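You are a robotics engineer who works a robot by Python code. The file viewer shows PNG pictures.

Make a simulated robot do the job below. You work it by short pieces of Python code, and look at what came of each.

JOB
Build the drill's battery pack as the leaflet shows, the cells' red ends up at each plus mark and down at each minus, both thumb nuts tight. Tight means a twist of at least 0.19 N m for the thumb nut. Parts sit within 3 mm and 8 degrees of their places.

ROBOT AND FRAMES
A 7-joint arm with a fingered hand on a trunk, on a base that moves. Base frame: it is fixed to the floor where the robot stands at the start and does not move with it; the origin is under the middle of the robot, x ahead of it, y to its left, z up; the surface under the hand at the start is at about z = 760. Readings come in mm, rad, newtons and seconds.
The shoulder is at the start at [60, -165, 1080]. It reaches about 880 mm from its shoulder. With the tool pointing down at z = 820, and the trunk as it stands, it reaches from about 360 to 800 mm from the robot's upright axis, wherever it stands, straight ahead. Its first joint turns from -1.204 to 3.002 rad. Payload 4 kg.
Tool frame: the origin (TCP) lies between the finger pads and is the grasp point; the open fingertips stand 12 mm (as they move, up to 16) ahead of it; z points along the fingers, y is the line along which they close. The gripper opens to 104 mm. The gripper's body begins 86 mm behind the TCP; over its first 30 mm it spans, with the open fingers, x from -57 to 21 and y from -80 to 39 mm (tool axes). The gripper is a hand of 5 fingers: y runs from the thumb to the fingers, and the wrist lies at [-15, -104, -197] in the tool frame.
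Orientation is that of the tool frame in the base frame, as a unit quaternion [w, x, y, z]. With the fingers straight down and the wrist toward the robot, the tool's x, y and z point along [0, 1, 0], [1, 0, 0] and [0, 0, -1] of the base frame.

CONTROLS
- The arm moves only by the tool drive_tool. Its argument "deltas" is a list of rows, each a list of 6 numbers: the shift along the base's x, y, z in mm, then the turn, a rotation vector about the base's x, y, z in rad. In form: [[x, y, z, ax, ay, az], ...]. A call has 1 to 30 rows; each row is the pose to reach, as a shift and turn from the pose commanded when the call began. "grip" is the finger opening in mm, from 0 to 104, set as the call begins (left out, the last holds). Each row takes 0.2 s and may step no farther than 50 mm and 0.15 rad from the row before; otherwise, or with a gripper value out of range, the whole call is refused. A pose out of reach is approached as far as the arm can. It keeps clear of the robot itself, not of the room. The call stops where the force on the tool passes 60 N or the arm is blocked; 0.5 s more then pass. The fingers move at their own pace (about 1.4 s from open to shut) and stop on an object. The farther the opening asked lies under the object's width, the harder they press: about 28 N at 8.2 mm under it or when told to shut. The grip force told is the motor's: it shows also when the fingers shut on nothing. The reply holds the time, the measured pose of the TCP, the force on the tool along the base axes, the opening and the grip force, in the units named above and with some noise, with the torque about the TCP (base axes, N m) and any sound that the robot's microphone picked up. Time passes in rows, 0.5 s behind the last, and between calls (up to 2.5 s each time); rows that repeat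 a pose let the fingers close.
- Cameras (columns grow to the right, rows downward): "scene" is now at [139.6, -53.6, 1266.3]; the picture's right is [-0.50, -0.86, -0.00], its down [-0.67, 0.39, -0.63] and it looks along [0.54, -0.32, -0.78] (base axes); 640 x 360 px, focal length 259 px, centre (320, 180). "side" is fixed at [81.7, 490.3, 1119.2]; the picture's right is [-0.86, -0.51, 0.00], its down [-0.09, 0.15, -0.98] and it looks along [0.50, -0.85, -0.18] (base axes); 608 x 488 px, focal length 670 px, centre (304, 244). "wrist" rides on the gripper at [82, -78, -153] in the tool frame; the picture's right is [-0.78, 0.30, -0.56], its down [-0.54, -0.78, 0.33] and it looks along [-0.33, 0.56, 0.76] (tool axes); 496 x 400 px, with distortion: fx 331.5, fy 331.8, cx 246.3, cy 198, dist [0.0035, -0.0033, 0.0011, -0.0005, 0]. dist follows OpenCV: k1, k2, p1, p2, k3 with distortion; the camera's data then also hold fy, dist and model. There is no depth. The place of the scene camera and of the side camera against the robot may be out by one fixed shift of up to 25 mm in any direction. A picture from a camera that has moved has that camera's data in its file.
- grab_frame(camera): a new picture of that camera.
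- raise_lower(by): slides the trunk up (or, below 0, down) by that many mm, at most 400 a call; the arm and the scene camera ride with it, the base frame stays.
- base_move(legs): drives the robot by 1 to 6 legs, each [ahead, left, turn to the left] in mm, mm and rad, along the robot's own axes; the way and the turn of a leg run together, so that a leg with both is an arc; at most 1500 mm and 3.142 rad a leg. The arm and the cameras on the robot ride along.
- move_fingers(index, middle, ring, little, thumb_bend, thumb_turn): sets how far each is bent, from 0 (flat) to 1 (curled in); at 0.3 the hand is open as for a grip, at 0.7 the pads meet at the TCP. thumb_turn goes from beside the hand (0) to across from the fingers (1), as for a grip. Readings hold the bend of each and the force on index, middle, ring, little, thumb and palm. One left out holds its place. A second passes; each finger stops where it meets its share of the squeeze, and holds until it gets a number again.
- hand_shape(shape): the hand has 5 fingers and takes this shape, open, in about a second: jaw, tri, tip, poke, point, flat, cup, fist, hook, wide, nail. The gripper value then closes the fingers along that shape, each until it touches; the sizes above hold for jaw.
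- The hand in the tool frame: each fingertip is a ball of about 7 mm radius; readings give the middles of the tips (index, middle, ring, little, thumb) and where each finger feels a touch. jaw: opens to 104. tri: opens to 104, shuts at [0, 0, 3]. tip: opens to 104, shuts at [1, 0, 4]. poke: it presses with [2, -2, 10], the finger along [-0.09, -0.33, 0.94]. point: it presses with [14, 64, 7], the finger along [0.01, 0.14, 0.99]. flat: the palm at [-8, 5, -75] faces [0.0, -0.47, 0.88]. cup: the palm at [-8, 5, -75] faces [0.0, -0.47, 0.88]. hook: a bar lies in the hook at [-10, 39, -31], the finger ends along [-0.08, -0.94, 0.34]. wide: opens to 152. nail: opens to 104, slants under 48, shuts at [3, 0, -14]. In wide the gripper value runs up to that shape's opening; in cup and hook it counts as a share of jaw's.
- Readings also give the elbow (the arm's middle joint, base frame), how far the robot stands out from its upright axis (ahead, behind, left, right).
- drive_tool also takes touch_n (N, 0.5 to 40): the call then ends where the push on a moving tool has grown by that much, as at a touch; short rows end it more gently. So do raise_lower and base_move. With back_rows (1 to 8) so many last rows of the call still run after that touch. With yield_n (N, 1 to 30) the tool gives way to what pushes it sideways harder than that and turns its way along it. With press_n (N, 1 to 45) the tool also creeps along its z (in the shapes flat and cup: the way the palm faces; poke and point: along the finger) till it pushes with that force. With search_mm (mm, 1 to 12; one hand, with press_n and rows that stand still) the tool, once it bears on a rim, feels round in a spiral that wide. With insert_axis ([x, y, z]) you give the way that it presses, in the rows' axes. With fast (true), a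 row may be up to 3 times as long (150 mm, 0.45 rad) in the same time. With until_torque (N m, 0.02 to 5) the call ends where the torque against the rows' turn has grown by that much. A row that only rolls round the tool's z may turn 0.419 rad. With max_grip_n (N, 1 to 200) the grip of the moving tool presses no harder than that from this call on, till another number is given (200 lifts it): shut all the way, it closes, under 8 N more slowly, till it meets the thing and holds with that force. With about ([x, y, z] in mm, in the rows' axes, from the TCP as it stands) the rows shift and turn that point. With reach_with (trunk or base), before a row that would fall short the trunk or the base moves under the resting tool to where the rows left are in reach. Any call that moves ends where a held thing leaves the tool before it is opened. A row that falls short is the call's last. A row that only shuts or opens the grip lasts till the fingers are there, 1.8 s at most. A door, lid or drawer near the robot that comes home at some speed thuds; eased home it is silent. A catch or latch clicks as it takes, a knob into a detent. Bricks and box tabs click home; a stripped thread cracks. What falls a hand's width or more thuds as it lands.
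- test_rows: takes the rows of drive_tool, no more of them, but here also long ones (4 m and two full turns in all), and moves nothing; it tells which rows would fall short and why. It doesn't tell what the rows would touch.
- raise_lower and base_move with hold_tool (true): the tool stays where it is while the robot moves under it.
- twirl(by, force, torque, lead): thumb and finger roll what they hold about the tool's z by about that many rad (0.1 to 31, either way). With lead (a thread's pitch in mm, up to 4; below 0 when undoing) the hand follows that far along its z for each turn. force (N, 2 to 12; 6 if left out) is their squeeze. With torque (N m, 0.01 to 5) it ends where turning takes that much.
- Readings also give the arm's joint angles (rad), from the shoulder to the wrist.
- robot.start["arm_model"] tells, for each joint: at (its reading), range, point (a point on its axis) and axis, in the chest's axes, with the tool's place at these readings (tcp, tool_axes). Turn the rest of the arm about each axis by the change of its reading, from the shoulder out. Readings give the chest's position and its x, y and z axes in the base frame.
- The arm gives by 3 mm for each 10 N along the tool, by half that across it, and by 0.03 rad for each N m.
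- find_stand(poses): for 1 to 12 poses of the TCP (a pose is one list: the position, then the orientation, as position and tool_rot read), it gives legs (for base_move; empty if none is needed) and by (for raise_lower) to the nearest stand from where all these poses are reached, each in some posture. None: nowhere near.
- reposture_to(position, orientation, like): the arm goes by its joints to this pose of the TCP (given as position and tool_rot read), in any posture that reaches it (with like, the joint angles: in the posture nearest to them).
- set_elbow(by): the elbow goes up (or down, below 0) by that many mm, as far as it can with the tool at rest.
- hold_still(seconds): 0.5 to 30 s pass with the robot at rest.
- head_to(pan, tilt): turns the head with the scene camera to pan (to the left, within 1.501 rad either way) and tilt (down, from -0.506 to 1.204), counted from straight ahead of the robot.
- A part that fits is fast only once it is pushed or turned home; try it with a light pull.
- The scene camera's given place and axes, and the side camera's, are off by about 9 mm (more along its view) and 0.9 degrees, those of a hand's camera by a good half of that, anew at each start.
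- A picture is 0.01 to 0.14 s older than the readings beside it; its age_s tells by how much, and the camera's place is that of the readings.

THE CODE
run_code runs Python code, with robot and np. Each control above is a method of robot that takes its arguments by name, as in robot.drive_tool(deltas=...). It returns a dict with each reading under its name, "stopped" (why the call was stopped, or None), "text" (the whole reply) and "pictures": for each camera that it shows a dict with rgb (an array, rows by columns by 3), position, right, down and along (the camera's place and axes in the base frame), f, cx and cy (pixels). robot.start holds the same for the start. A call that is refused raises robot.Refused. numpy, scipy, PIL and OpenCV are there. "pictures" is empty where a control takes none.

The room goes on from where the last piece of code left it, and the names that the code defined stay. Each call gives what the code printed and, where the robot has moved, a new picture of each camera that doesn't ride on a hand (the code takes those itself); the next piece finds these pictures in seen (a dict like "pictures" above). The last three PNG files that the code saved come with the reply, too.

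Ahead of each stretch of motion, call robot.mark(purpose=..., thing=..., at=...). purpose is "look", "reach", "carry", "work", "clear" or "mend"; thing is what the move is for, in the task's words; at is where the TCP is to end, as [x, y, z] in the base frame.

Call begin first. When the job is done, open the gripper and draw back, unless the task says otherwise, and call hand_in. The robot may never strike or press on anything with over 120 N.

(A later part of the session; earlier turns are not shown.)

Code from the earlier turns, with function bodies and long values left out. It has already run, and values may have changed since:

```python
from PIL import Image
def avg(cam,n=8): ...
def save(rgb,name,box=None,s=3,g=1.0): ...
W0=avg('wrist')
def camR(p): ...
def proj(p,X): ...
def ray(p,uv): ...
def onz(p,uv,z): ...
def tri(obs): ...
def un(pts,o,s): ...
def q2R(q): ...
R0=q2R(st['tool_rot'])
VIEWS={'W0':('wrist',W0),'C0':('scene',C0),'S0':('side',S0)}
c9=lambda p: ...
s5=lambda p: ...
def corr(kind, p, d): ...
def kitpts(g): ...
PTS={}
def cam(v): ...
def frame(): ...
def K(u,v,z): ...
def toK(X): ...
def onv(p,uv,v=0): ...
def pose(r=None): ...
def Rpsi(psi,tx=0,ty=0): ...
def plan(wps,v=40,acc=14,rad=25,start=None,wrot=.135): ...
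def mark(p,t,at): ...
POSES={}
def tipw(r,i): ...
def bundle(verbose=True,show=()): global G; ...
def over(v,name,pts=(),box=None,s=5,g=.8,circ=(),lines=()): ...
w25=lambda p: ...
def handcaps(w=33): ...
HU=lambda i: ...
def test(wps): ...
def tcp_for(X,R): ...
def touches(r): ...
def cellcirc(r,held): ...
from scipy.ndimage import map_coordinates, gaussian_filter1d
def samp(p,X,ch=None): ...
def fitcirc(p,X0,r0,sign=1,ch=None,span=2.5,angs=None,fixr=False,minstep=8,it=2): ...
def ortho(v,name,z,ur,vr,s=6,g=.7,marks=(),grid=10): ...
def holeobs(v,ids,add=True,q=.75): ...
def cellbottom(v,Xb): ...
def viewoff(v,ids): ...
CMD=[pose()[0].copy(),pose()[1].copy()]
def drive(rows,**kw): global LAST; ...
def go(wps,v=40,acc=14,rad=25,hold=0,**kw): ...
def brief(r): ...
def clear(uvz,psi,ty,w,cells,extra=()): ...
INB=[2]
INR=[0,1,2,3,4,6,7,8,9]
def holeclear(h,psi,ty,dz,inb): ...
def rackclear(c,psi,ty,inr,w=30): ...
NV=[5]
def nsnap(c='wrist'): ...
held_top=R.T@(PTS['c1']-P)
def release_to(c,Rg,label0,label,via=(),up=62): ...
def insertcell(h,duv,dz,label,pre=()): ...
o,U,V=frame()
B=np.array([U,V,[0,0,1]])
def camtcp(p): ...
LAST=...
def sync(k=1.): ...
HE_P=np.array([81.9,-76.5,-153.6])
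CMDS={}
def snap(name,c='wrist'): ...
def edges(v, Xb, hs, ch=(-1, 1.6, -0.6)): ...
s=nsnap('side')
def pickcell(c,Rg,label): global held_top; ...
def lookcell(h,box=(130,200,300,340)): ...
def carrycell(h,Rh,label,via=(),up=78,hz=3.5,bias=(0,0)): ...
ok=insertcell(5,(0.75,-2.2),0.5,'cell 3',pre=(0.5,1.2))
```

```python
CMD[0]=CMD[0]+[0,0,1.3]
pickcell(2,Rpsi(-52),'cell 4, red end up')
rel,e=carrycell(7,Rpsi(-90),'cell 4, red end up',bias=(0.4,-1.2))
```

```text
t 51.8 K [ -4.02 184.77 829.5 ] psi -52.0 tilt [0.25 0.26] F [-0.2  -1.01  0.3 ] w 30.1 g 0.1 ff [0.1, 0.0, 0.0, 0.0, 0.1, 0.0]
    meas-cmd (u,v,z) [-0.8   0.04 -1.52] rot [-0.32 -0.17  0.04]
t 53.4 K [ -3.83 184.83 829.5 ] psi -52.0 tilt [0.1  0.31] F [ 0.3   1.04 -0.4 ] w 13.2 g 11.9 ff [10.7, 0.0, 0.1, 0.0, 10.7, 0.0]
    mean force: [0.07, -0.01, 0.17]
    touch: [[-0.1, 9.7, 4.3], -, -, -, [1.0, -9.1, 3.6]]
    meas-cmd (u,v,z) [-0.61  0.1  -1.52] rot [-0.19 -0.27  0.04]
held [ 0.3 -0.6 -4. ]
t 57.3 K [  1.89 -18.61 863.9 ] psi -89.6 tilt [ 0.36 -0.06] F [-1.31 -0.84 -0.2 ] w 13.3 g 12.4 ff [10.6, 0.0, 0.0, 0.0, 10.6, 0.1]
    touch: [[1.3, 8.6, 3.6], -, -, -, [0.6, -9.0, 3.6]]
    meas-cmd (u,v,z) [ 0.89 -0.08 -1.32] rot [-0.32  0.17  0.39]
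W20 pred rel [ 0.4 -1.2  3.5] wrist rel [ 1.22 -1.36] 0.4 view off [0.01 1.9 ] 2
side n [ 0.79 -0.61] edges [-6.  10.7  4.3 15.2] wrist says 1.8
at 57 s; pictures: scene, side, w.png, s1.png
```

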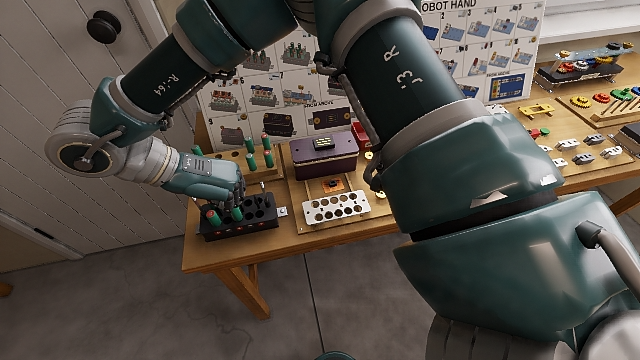

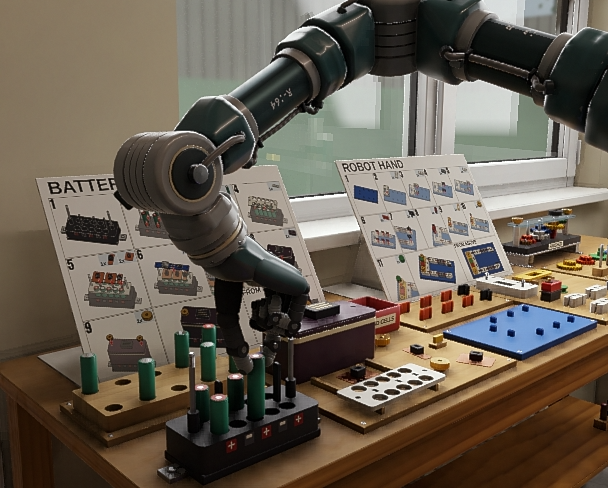

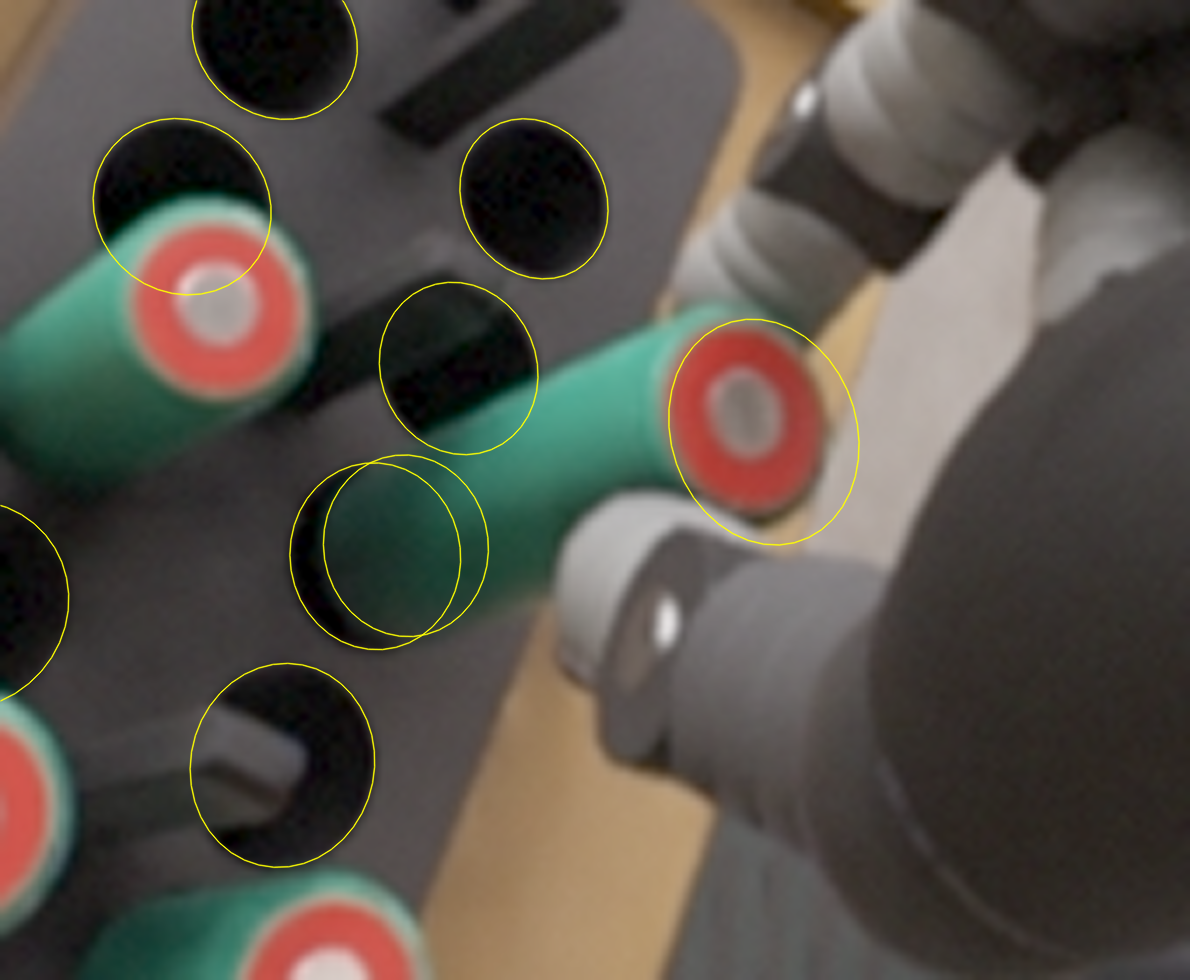

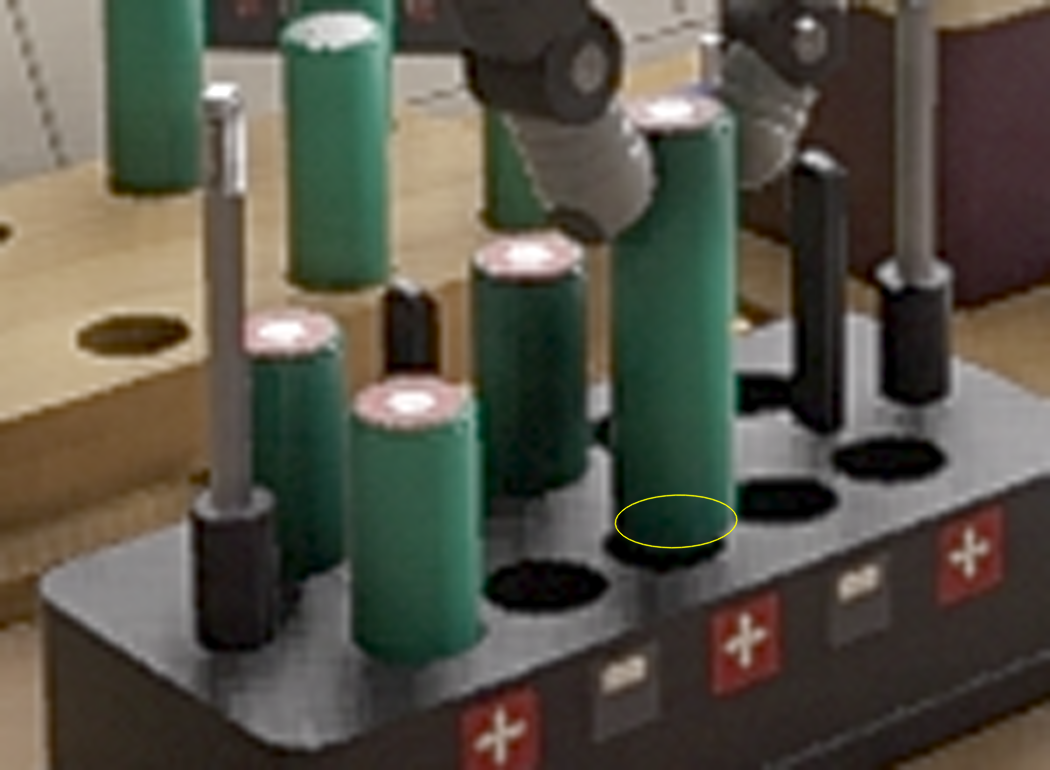

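```python
ok=insertcell(7,(-1.2,1.35),4.5,'cell 4',pre=(0.5,1.2))
if ok:
    release_to(4,Rpsi(-48,0,10),'cell 4','cell 5, red end up',via=[(K(15,60,925),Rpsi(-75,0,4),25)],up=66)
    pickcell(4,Rpsi(-48,0,10),'cell 5, red end up')
    rel,e=carrycell(9,Rpsi(-90,0,10),'cell 5, red end up',via=[(K(36,50,938),Rpsi(-80,0,10),25)])
else: lookcell(7)
```

```text
t 60.1 K [  0.27 -17.13 835.7 ] psi -89.6 tilt [ 0.47 -0.04] F [ 0.06 -0.19 -0.1 ] w 14.4 g 11.4 ff [11.3, 0.0, 0.0, 0.0, 11.0, 0.1]
    touch: [[1.2, 9.1, 4.2], -, -, -, [2.1, -9.4, 2.6]]
    meas-cmd (u,v,z) [ 0.47  0.05 -0.1 ] rot [-0.44  0.18  0.39]
cell bottom at 774.6947067770762
t 61.5 K [  0.62 -16.91 835.3 ] psi -89.6 tilt [ 0.36 -0.06] F [-1.27 -0.61  0.4 ] w 24.1 g 0.1 ff [0.1, 0.0, 0.0, 0.0, 0.0, 0.1]
    mean force: [-0.27, -0.04, -0.3]
    meas-cmd (u,v,z) [ 0.82  0.26 -0.5 ] rot [-0.32  0.17  0.39]
t 64.6 K [ 82.   186.52 853.9 ] psi -47.8 tilt [-6.68  7.48] F [ 0.54 -0.04 -0.6 ] w 23.8 g 0.1 ff [0.1, 0.1, 0.0, 0.0, 0.0, 0.1]
    meas-cmd (u,v,z) [ 0.95  1.97 -1.02] rot [-0.04 -0.11  0.22]
t 66.2 K [ 81.77 184.24 829.9 ] psi -47.8 tilt [-6.68  7.48] F [ 0.39  0.44 -0.4 ] w 30.5 g 0.1 ff [0.0, 0.1, 0.0, 0.1, 0.1, 0.0]
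    meas-cmd (u,v,z) [ 0.73 -0.31 -1.02] rot [-0.04 -0.11  0.22]
t 67.8 K [ 81.88 185.22 830.1 ] psi -47.8 tilt [-6.68  7.48] F [ 0.13 -0.06 -0.6 ] w 10.8 g 12.1 ff [11.6, 0.0, 0.1, 0.0, 11.4, 0.0]
    mean force: [0.02, -0.14, 0.3]
    touch: [[-0.4, 8.1, 4.0], -, -, -, [0.1, -10.7, 2.9]]
    meas-cmd (u,v,z) [ 0.84  0.67 -0.82] rot [-0.04 -0.11  0.22]
held [ 1.6  -0.6  -3.89]
t 71.5 K [ 45.35 -18.32 865.2 ] psi -89.5 tilt [ 0.01 10.06] F [ 0.5  -0.58 -0.2 ] w 11.1 g 11.2 ff [11.8, 0.0, 0.0, 0.0, 11.8, 0.0]
    touch: [[0.5, 8.0, 3.4], -, -, -, [0.9, -10.5, 3.1]]
    meas-cmd (u,v,z) [ 0.68 -0.39  0.08] rot [-0.13 -0.07  0.54]
W24 pred rel [0.  0.  3.5] wrist rel [-0.44 -0.08] 0.6 view off [-0.03  1.65] 4
side n [ 0.76 -0.65] edges [-9.5  8.7  2.8 12.4] wrist says -0.28
at 72 s; pictures: scene, side, w.png, s1.png
```

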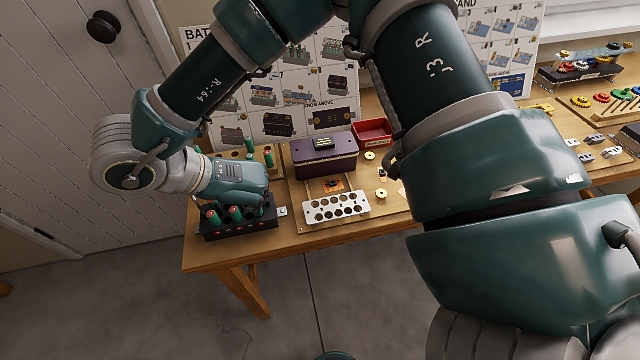

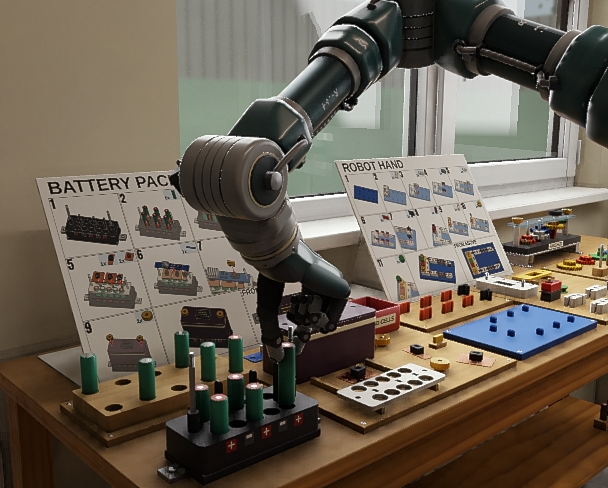

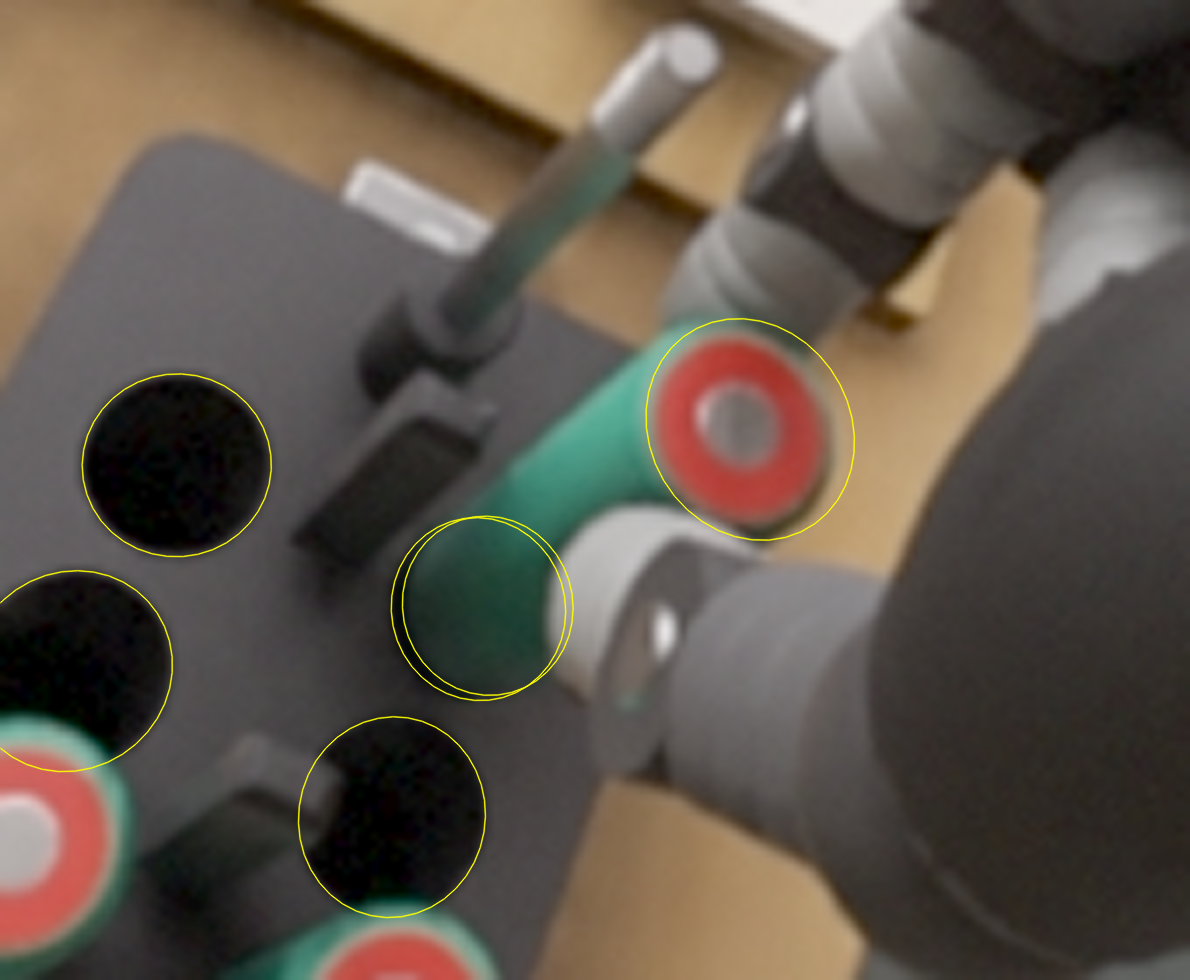

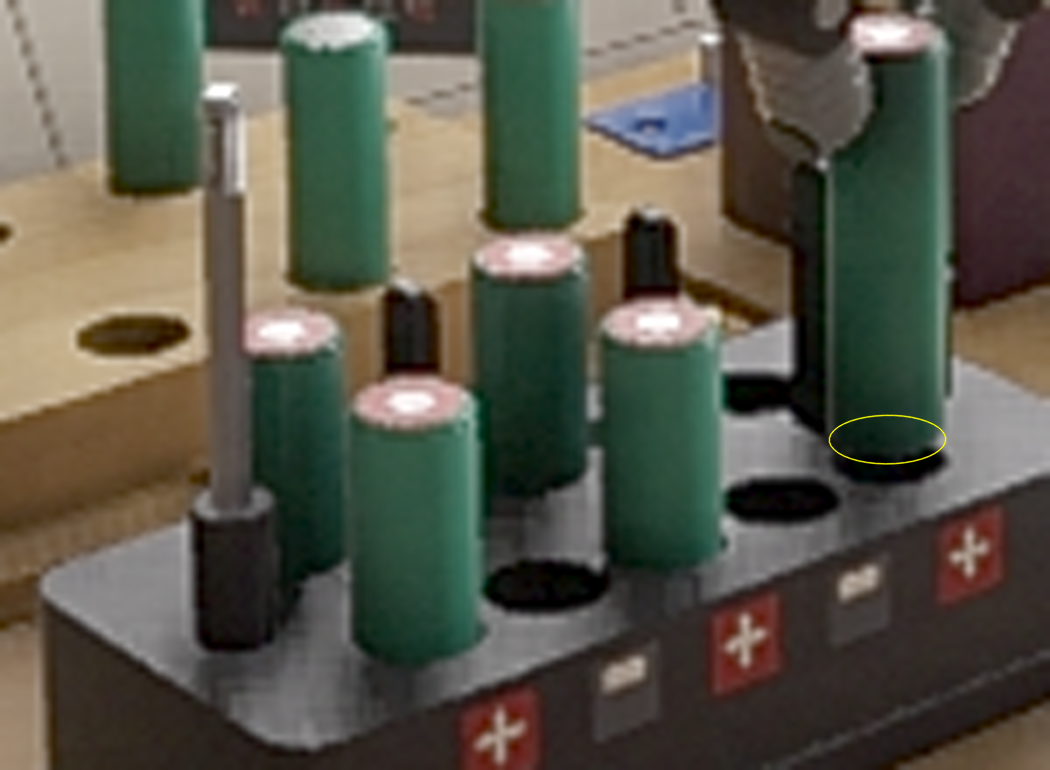

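```python
ok=insertcell(9,(0.45,0.05),4.5,'cell 5',pre=(1.0,))
if ok:
    print('clear',rackclear(9,-38,-30,INR),holeclear(4,-80,-30,8,INB))
    release_to(9,Rpsi(-38,0,-30),'cell 5','cell 6, red end up',up=70)
    pickcell(9,Rpsi(-38,0,-30),'cell 6, red end up')
    rel,e=carrycell(4,Rpsi(-80,0,-30),'cell 6, red end up',up=66)
else: lookcell(9)
```

```text
t 74.4 K [ 44.   -17.39 835.7 ] psi -89.5 tilt [0.14 9.97] F [ 0.81 -0.58  0.  ] w 11.1 g 12.0 ff [12.3, 0.0, 0.0, 0.1, 11.5, 0.0]
    touch: [[0.4, 7.5, 4.1], -, -, -, [0.8, -10.5, 3.6]]
    meas-cmd (u,v,z) [-1.11  0.49  0.01] rot [-0.23  0.06  0.53]
cell bottom at 774.8030112288451
clear 8.926291140077076 5.2806561030833254
t 76.0 K [ 43.72 -17.48 835.9 ] psi -89.3 tilt [-0.   10.06] F [0.51 0.06 0.2 ] w 22.1 g 0.0 ff [0.0, 0.0, 0.0, 0.1, 0.0, 0.0]
    mean force: [-0.28, -0.27, -0.13]
    meas-cmd (u,v,z) [-1.4   0.4   0.21] rot [-0.14 -0.07  0.66]
t 79.3 K [ 77.77 125.88 854.1 ] psi -37.4 tilt [ 22.61 -17.15] F [ 0.06 -0.51 -0.6 ] w 22.1 g 0.1 ff [0.0, 0.0, 0.0, 0.1, 0.1, 0.1]
    meas-cmd (u,v,z) [-1.58 -0.6  -0.6 ] rot [ 0.07 -0.33  0.6 ]
t 81.0 K [ 78.93 125.2  829.3 ] psi -37.4 tilt [ 22.61 -17.15] F [ 0.06 -0.19 -0.3 ] w 27.0 g 0.0 ff [0.0, 0.0, 0.0, 0.0, 0.1, 0.0]
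    meas-cmd (u,v,z) [-0.42 -1.28 -1.4 ] rot [ 0.07 -0.33  0.6 ]
t 82.4 K [ 79.31 125.33 829.1 ] psi -37.4 tilt [ 22.61 -17.15] F [ 1.08  0.55 -0.1 ] w 11.6 g 12.3 ff [11.4, 0.1, 0.1, 0.0, 10.7, 0.1]
    mean force: [0.13, -0.24, -0.02]
    touch: [[0.9, 7.3, 3.9], -, -, -, [0.4, -11.3, 3.3]]
    meas-cmd (u,v,z) [-0.04 -1.16 -1.6 ] rot [ 0.07 -0.33  0.6 ]
held [-3.45 -0.6  -3.  ]
t 86.2 K [ 45.46  17.29 865.3 ] psi -79.6 tilt [  5.18 -28.05] F [ 0.07  0.44 -1.2 ] w 10.6 g 11.5 ff [11.6, 0.0, 0.0, 0.0, 11.4, 0.1]
    touch: [[1.6, 6.8, 3.5], -, -, -, [0.1, -9.8, 3.4]]
    meas-cmd (u,v,z) [ 1.06 -1.31  0.4 ] rot [-0.05 -0.14  0.41]
W28 pred rel [0.  0.  3.5] wrist rel [ 0.36 -1.11] 0.625 view off [-0.85  1.24] 2
side n [ 0.78 -0.63] edges [-7.2  6.7 18.5  2.5] wrist says 0.98
at 86 s; pictures: scene, side, w.png, s1.png
```

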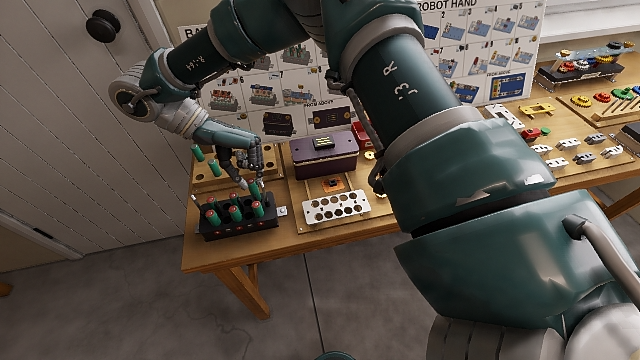

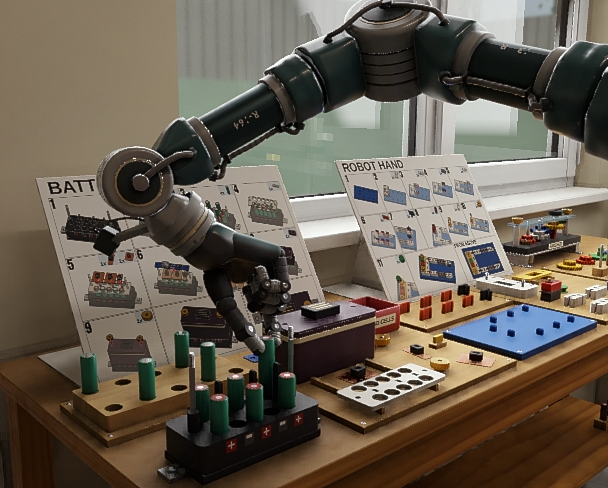

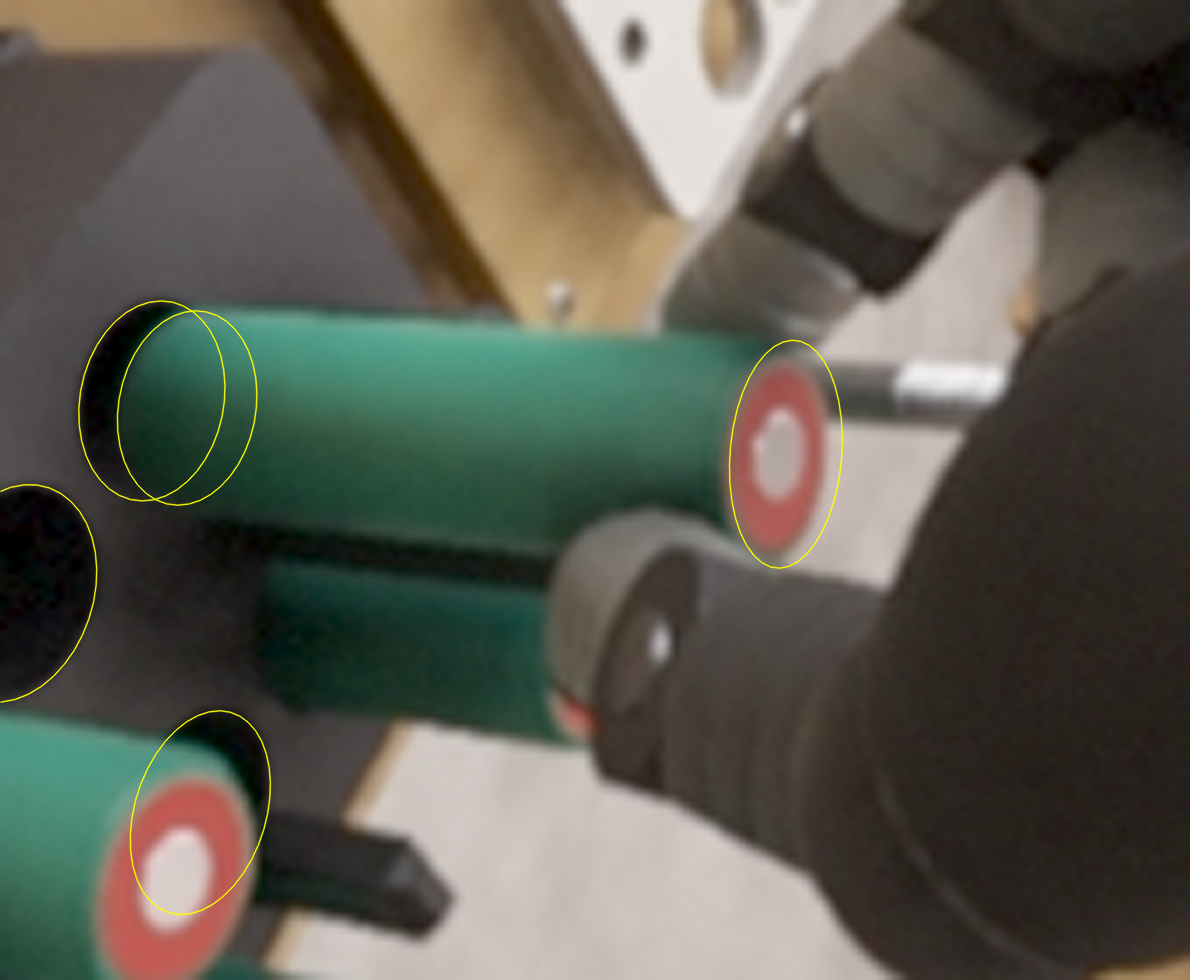

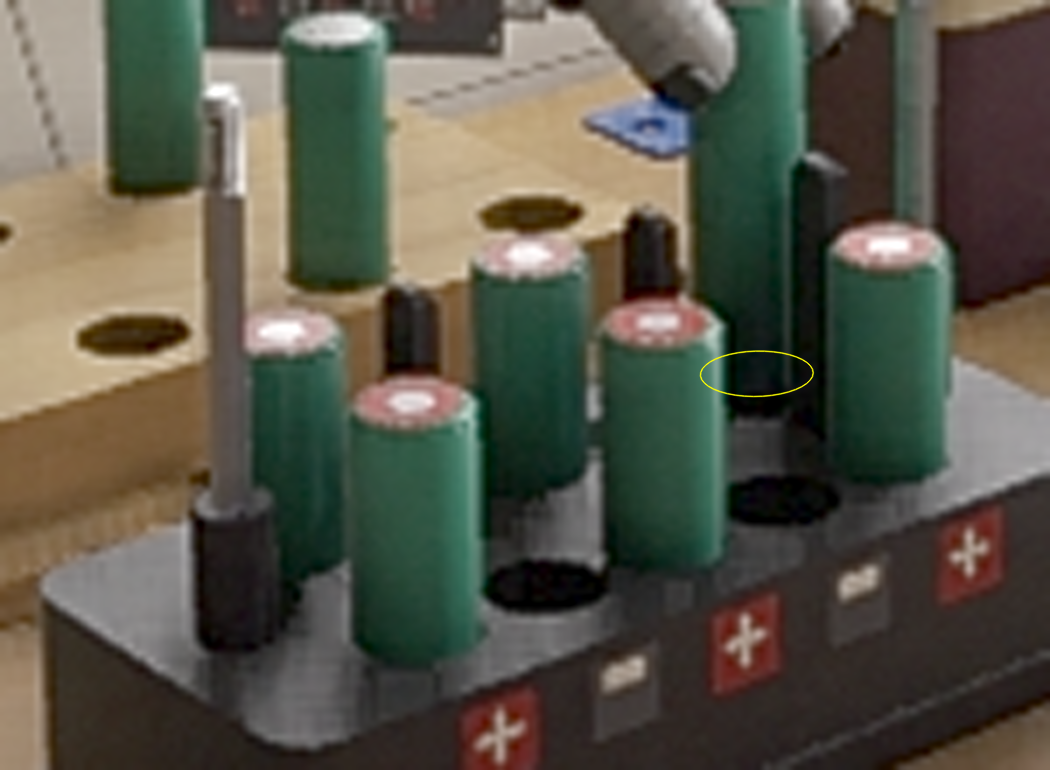

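```python
s='S%d'%NV[0]
Hb=PTS['h4']+[0,0,3.5]
for hs in [np.arange(15,22.),np.arange(22,30.),np.arange(30,38.),np.arange(38,45.)]: print(hs[0],np.round(edges(s,Hb,hs)[1:],1))
for i in (0,2,5,7,9): print(i,np.round(edges(s,PTS[f'h{i}'],np.arange(15,28.))[1:],1))
over(s,'s1.png',[],(240,320,300,410),12,g=.6,lines=[[Hb+n*9*edges(s,Hb,[10.])[0]+[0,0,z] for z in (0,65)] for n in(-1,1)])
```

```text
15.0 [-9.1  6.6  5.5  5.9]
22.0 [-9.2  6.6  6.5  6.8]
30.0 [-9.8  6.9  8.6  9.7]
38.0 [-9.6  8.9  6.6 18.7]
0 [-6.  11.4  5.6  9.2]
2 [-8.5  9.3 10.   7.5]
5 [-8.1  9.2  3.  23.1]
7 [-8.2  9.5  4.6 21.8]
9 [-9.6  9.5  6.4 20.1]
at 86 s; pictures: s1.png
```

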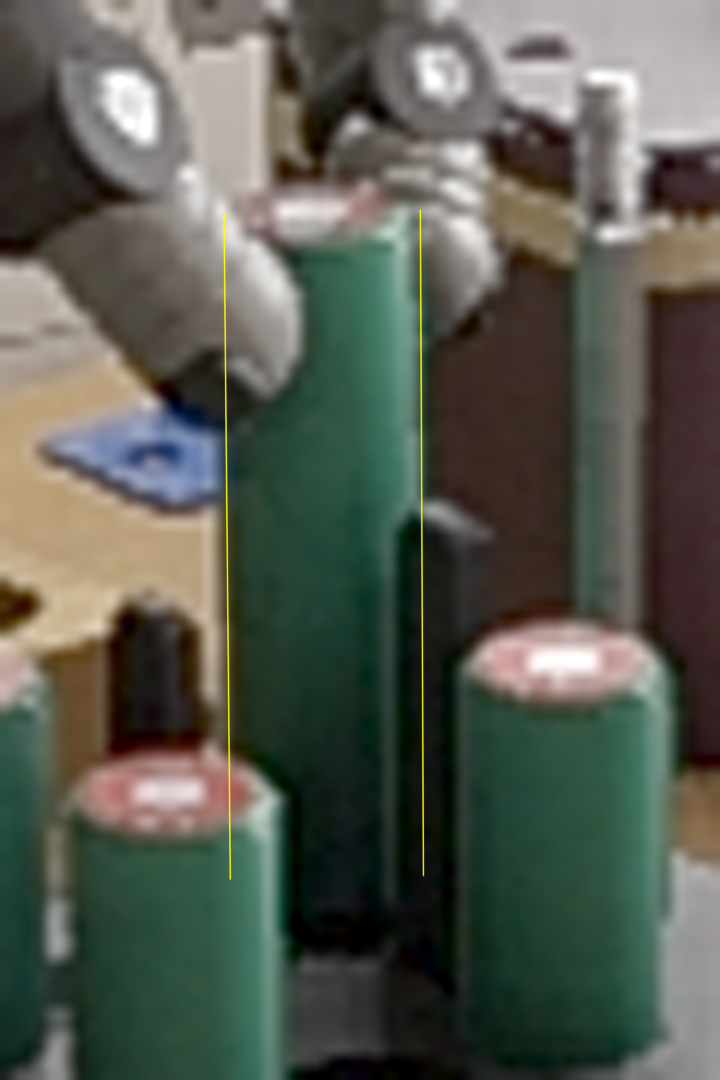

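```python
ok=insertcell(4,(0.35,0.15),7,'cell 6',pre=(1.0,))
if not ok: lookcell(4)
inb=[0,2,4,5,7,9]
for h in (3,1,6,8):
    for dz in (6,10,14,17):
        out=[]
        for ty in (0,-15):
            cl=[(holeclear(h,psi,ty,dz,inb),psi) for psi in range(-45,41,5)]
            out.append('ty%d %.1f@%d'%(ty,*max(cl)))
        print(h,dz,out)
    inb.append(h)
```

```text
t 88.7 K [ 43.83  17.81 837.7 ] psi -79.5 tilt [  5.21 -28.04] F [ 0.55  0.59 -0.2 ] w 10.6 g 11.7 ff [11.8, 0.0, 0.1, 0.1, 11.4, 0.1]
    touch: [[1.0, 6.8, 4.1], -, -, -, [-0.1, -9.8, 3.6]]
    meas-cmd (u,v,z) [-0.92 -0.93 -0.28] rot [-0.02 -0.14  0.52]
cell bottom at 777.0151429544029
3 6 ['ty0 3.9@15', 'ty-15 4.0@15']
3 10 ['ty0 5.1@15', 'ty-15 4.8@20']
3 14 ['ty0 5.2@15', 'ty-15 4.8@20']
3 17 ['ty0 5.2@15', 'ty-15 5.0@15']
1 6 ['ty0 3.9@15', 'ty-15 4.0@15']
1 10 ['ty0 5.2@15', 'ty-15 5.2@20']
1 14 ['ty0 6.5@20', 'ty-15 6.1@20']
1 17 ['ty0 7.3@25', 'ty-15 7.3@25']
6 6 ['ty0 2.5@-30', 'ty-15 1.6@-35']
6 10 ['ty0 3.6@-30', 'ty-15 3.3@-30']
6 14 ['ty0 5.0@-30', 'ty-15 5.1@-30']
6 17 ['ty0 6.7@-30', 'ty-15 6.8@-30']
8 6 ['ty0 -1.5@-35', 'ty-15 1.1@-30']
8 10 ['ty0 -0.6@-35', 'ty-15 2.9@-30']
8 14 ['ty0 1.5@-5', 'ty-15 4.6@-25']
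8 17 ['ty0 2.2@-5', 'ty-15 5.8@-20']
at 89 s; pictures: scene, side
```

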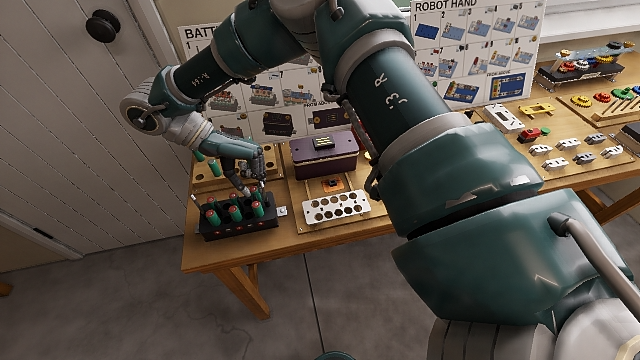

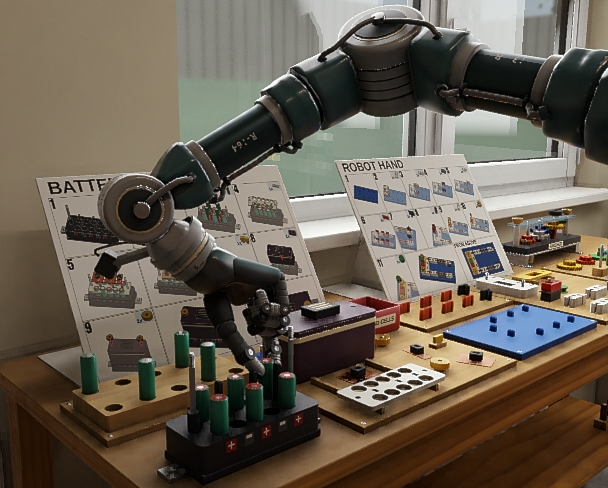

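```python
release_to(8,Rpsi(0),'cell 6','cell 7, red end down',up=58)
Image.open('s1.png').save('s2.png')
pickcell(8,Rpsi(0),'cell 7, red end down')
rel,e=carrycell(3,Rpsi(15),'cell 7, red end down',up=70)
def topoff(v,ids,z=835.2):
    p=cam(v);E=[]
    for i in ids:
        X=np.r_[PTS[f'h{i}'][:2],z]
        f=fitcirc(p,X,7.3,sign=-1,ch=(1,-1,0),minstep=6) if i%5%2==0 else None
        if f is not None and f[2]>.6: E.append(f[0]-X); print('  top',i,(B@(f[0]-X))[:2],round(f[1],2),round(f[2],2))
    return (np.mean(E,0) if E else None)
topoff('W%d'%(NV[0]-1),INB)
```

```text
t 90.3 K [ 43.73  17.78 838.  ] psi -79.6 tilt [  5.18 -28.05] F [ 0.32  0.63 -0.1 ] w 25.2 g 0.0 ff [0.0, 0.0, 0.1, 0.1, 0.0, 0.1]
    mean force: [0.16, -0.08, -0.31]
    meas-cmd (u,v,z) [-1.02 -0.96  0.02] rot [-0.05 -0.14  0.41]
t 94.2 K [ 38.48 125.04 855.  ] psi 0.2 tilt [-0.12  0.23] F [-0.48 -0.15 -0.5 ] w 25.2 g 0.1 ff [0.0, 0.0, 0.0, 0.1, 0.0, 0.1]
    meas-cmd (u,v,z) [-0.04 -0.55 -0.02] rot [ 0.04 -0.25  0.24]
t 96.0 K [ 37.84 124.73 831.2 ] psi 0.2 tilt [-0.12  0.23] F [-0.26 -0.19  0.  ] w 30.6 g 0.2 ff [0.0, 0.0, 0.0, 0.0, 0.0, 0.0]
    meas-cmd (u,v,z) [-0.68 -0.86  0.18] rot [ 0.04 -0.25  0.24]
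t 97.6 K [ 37.94 124.76 831.1 ] psi 0.2 tilt [-0.12  0.23] F [-0.82  0.26  0.3 ] w 15.3 g 5.0 ff [9.2, 0.0, 0.0, 0.0, 9.3, 0.1]
    mean force: [0.03, -0.16, 0.14]
    touch: [[0.2, 10.0, 3.8], -, -, -, [-1.2, -8.2, 3.0]]
    meas-cmd (u,v,z) [-0.58 -0.83  0.08] rot [ 0.04 -0.25  0.24]
held [ 0.3 -0.6 -4. ]
t 100.7 K [ 23.9   17.77 865.3 ] psi 15.0 tilt [-0.1   0.05] F [ 0.38 -0.19 -1.4 ] w 16.4 g 6.1 ff [4.8, 0.0, 0.0, 0.0, 4.9, 0.0]
    touch: [[-1.0, 10.1, 4.5], -, -, -, [-0.8, -7.6, 3.2]]
    meas-cmd (u,v,z) [1.73 0.09 0.08] rot [ 0.08 -0.08  0.05]
W32 pred rel [0.  0.  3.5] wrist rel [0.29 0.91] 0.325 view off [ 0.21 -0.76] 1
side n [ 0.79 -0.61] edges [-12.4  12.4   1.6  10.4] wrist says -0.32
  top 2 [ 0.67 -1.17] 7.22 1.0
  top 0 [ 0.03 -0.94] 7.25 1.0
  top 5 [-0.27 -0.21] 7.36 1.0
  top 7 [-0.3 -0.8] 7.33 1.0
  top 9 [ 0.54 -0.53] 7.32 1.0
at 101 s; pictures: scene, side, s2.png, w.png, s1.png
```

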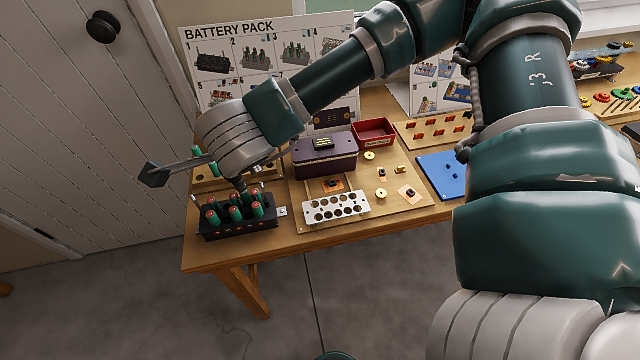

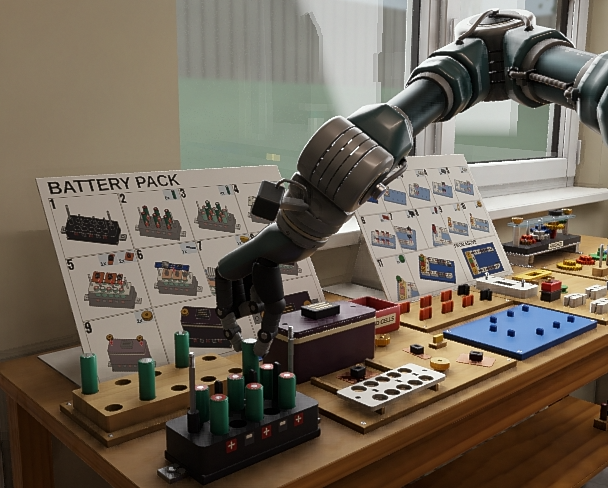

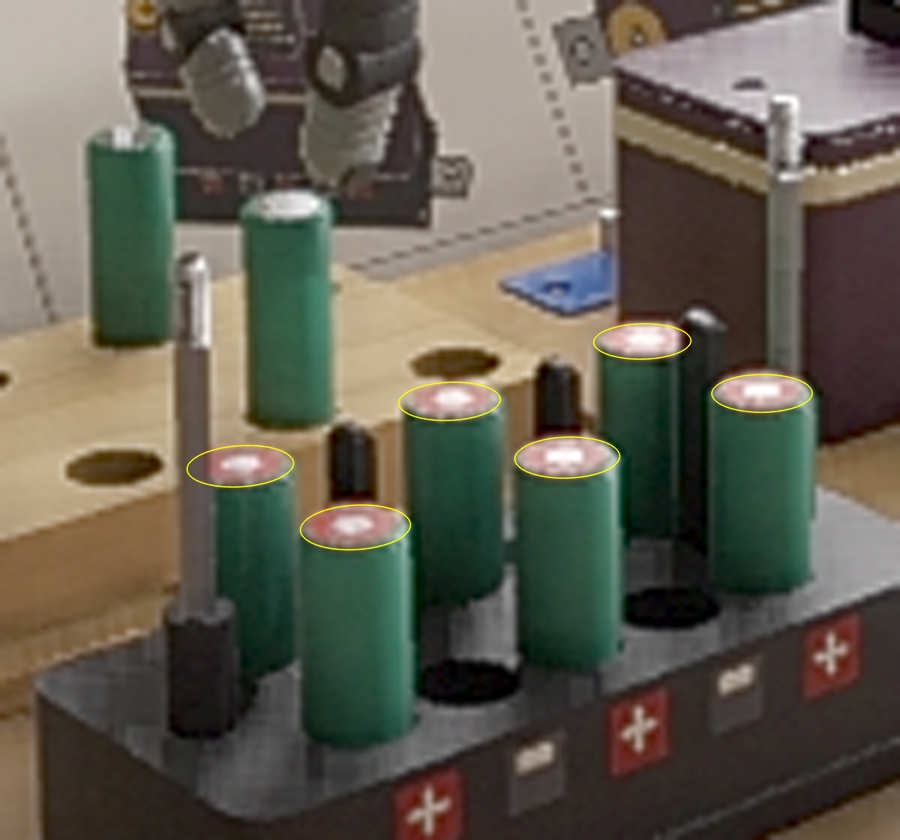

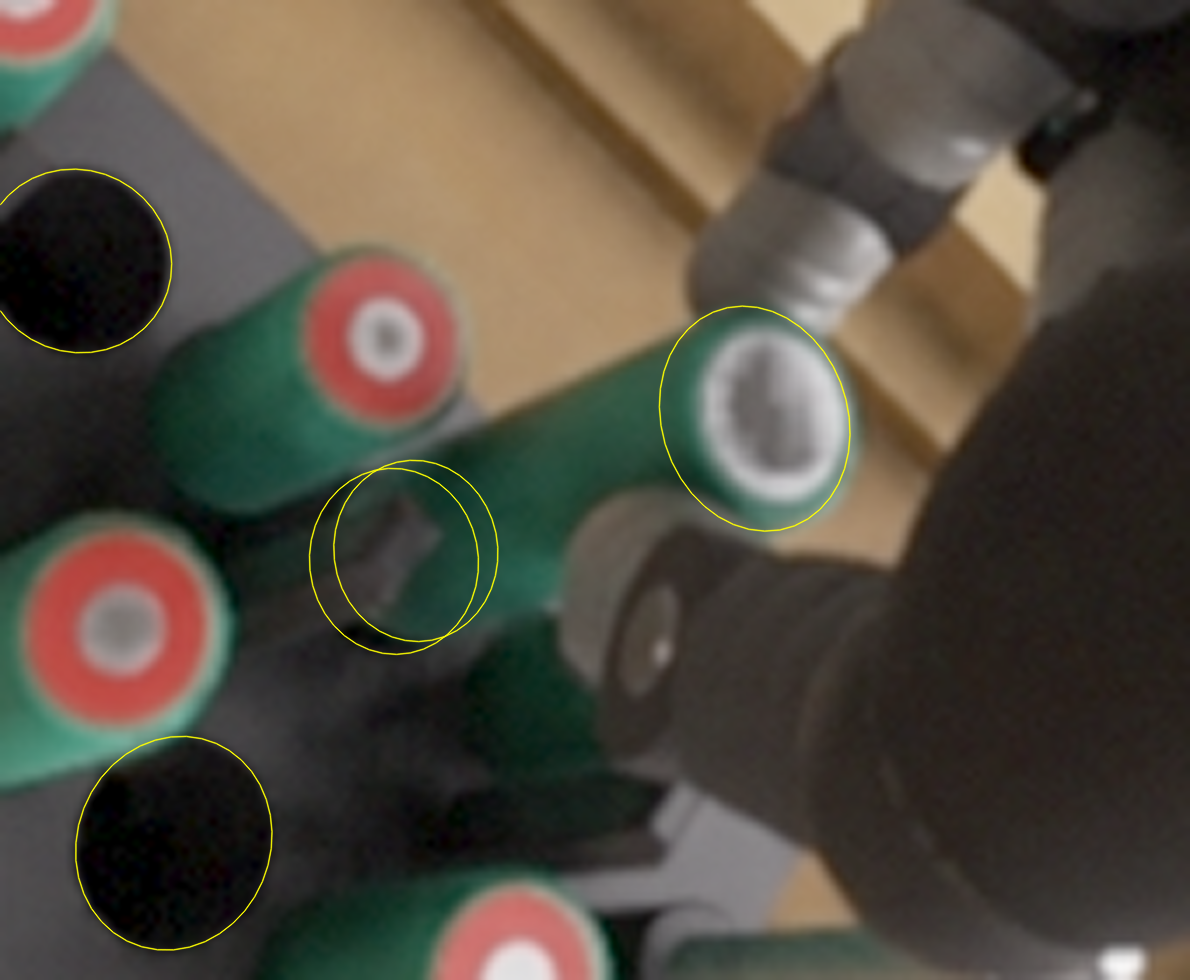

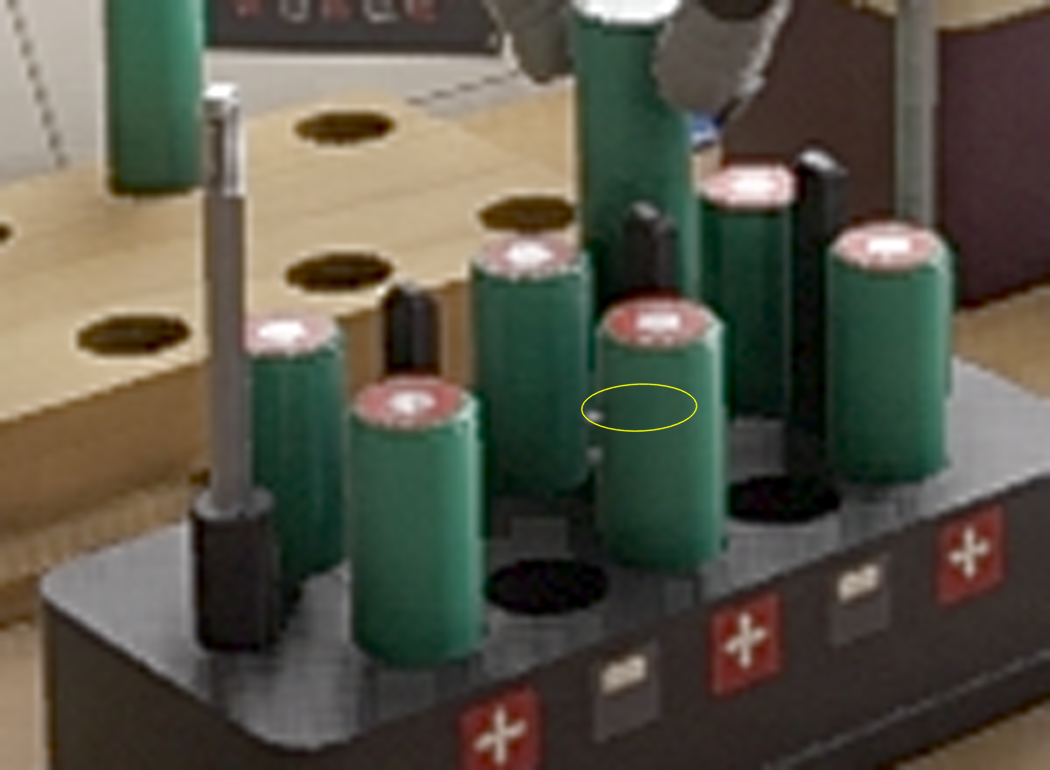

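```python
v='W%d'%(NV[0]-1);s='S%d'%NV[0]
Hb=PTS['h3']+[0,0,3.5]
for hs in [np.arange(2,8.),np.arange(8,15.),np.arange(15,22.),np.arange(22,30.),np.arange(30,38.),np.arange(38,45.)]: print(hs[0],np.round(edges(s,Hb,hs)[1:],1),(B@edges(v,Hb,hs)[0])[:2],np.round(edges(v,Hb,hs)[1:],1))
print(np.round(edges(v,PTS['h2'],np.arange(4,16.))[1:],1))
f=fitcirc(cam(v),Hb+[0,0,65],7,sign=-1,ch=(1,0,0),span=3);print(B@(f[0]-Hb),f[1:])
ortho(v,'w1.png',804.2,(-5,55),(-5,50),s=16,g=.4,marks=[(22.2,16.2)])
```

```text
2.0 [-12.4  12.3   1.5  12.3] [ 0.87 -0.49] [-12.2   9.3  40.9   9.4]
8.0 [-12.4  12.5   1.7   5. ] [ 0.87 -0.49] [-12.    9.3  40.    8.9]
15.0 [-12.4  13.    0.8  -0.1] [ 0.87 -0.49] [-12.4   9.1  17.5  10. ]
22.0 [-10.2   9.4  12.2   7.5] [ 0.87 -0.49] [-8.5  8.8  9.8 11.3]
30.0 [-9.3 10.3  6.5 12.6] [ 0.87 -0.49] [-8.1 11.7 11.7  1.5]
38.0 [-9.   8.5  8.6 14.9] [ 0.87 -0.49] [-8.3 11.1 15.3  0.3]
[-7.9 10.4 12.6 14.9]
[ 1.06  1.36 65.  ] (np.float64(6.84199112869125), 0.9583333333333334)
at 101 s; pictures: w1.png
```

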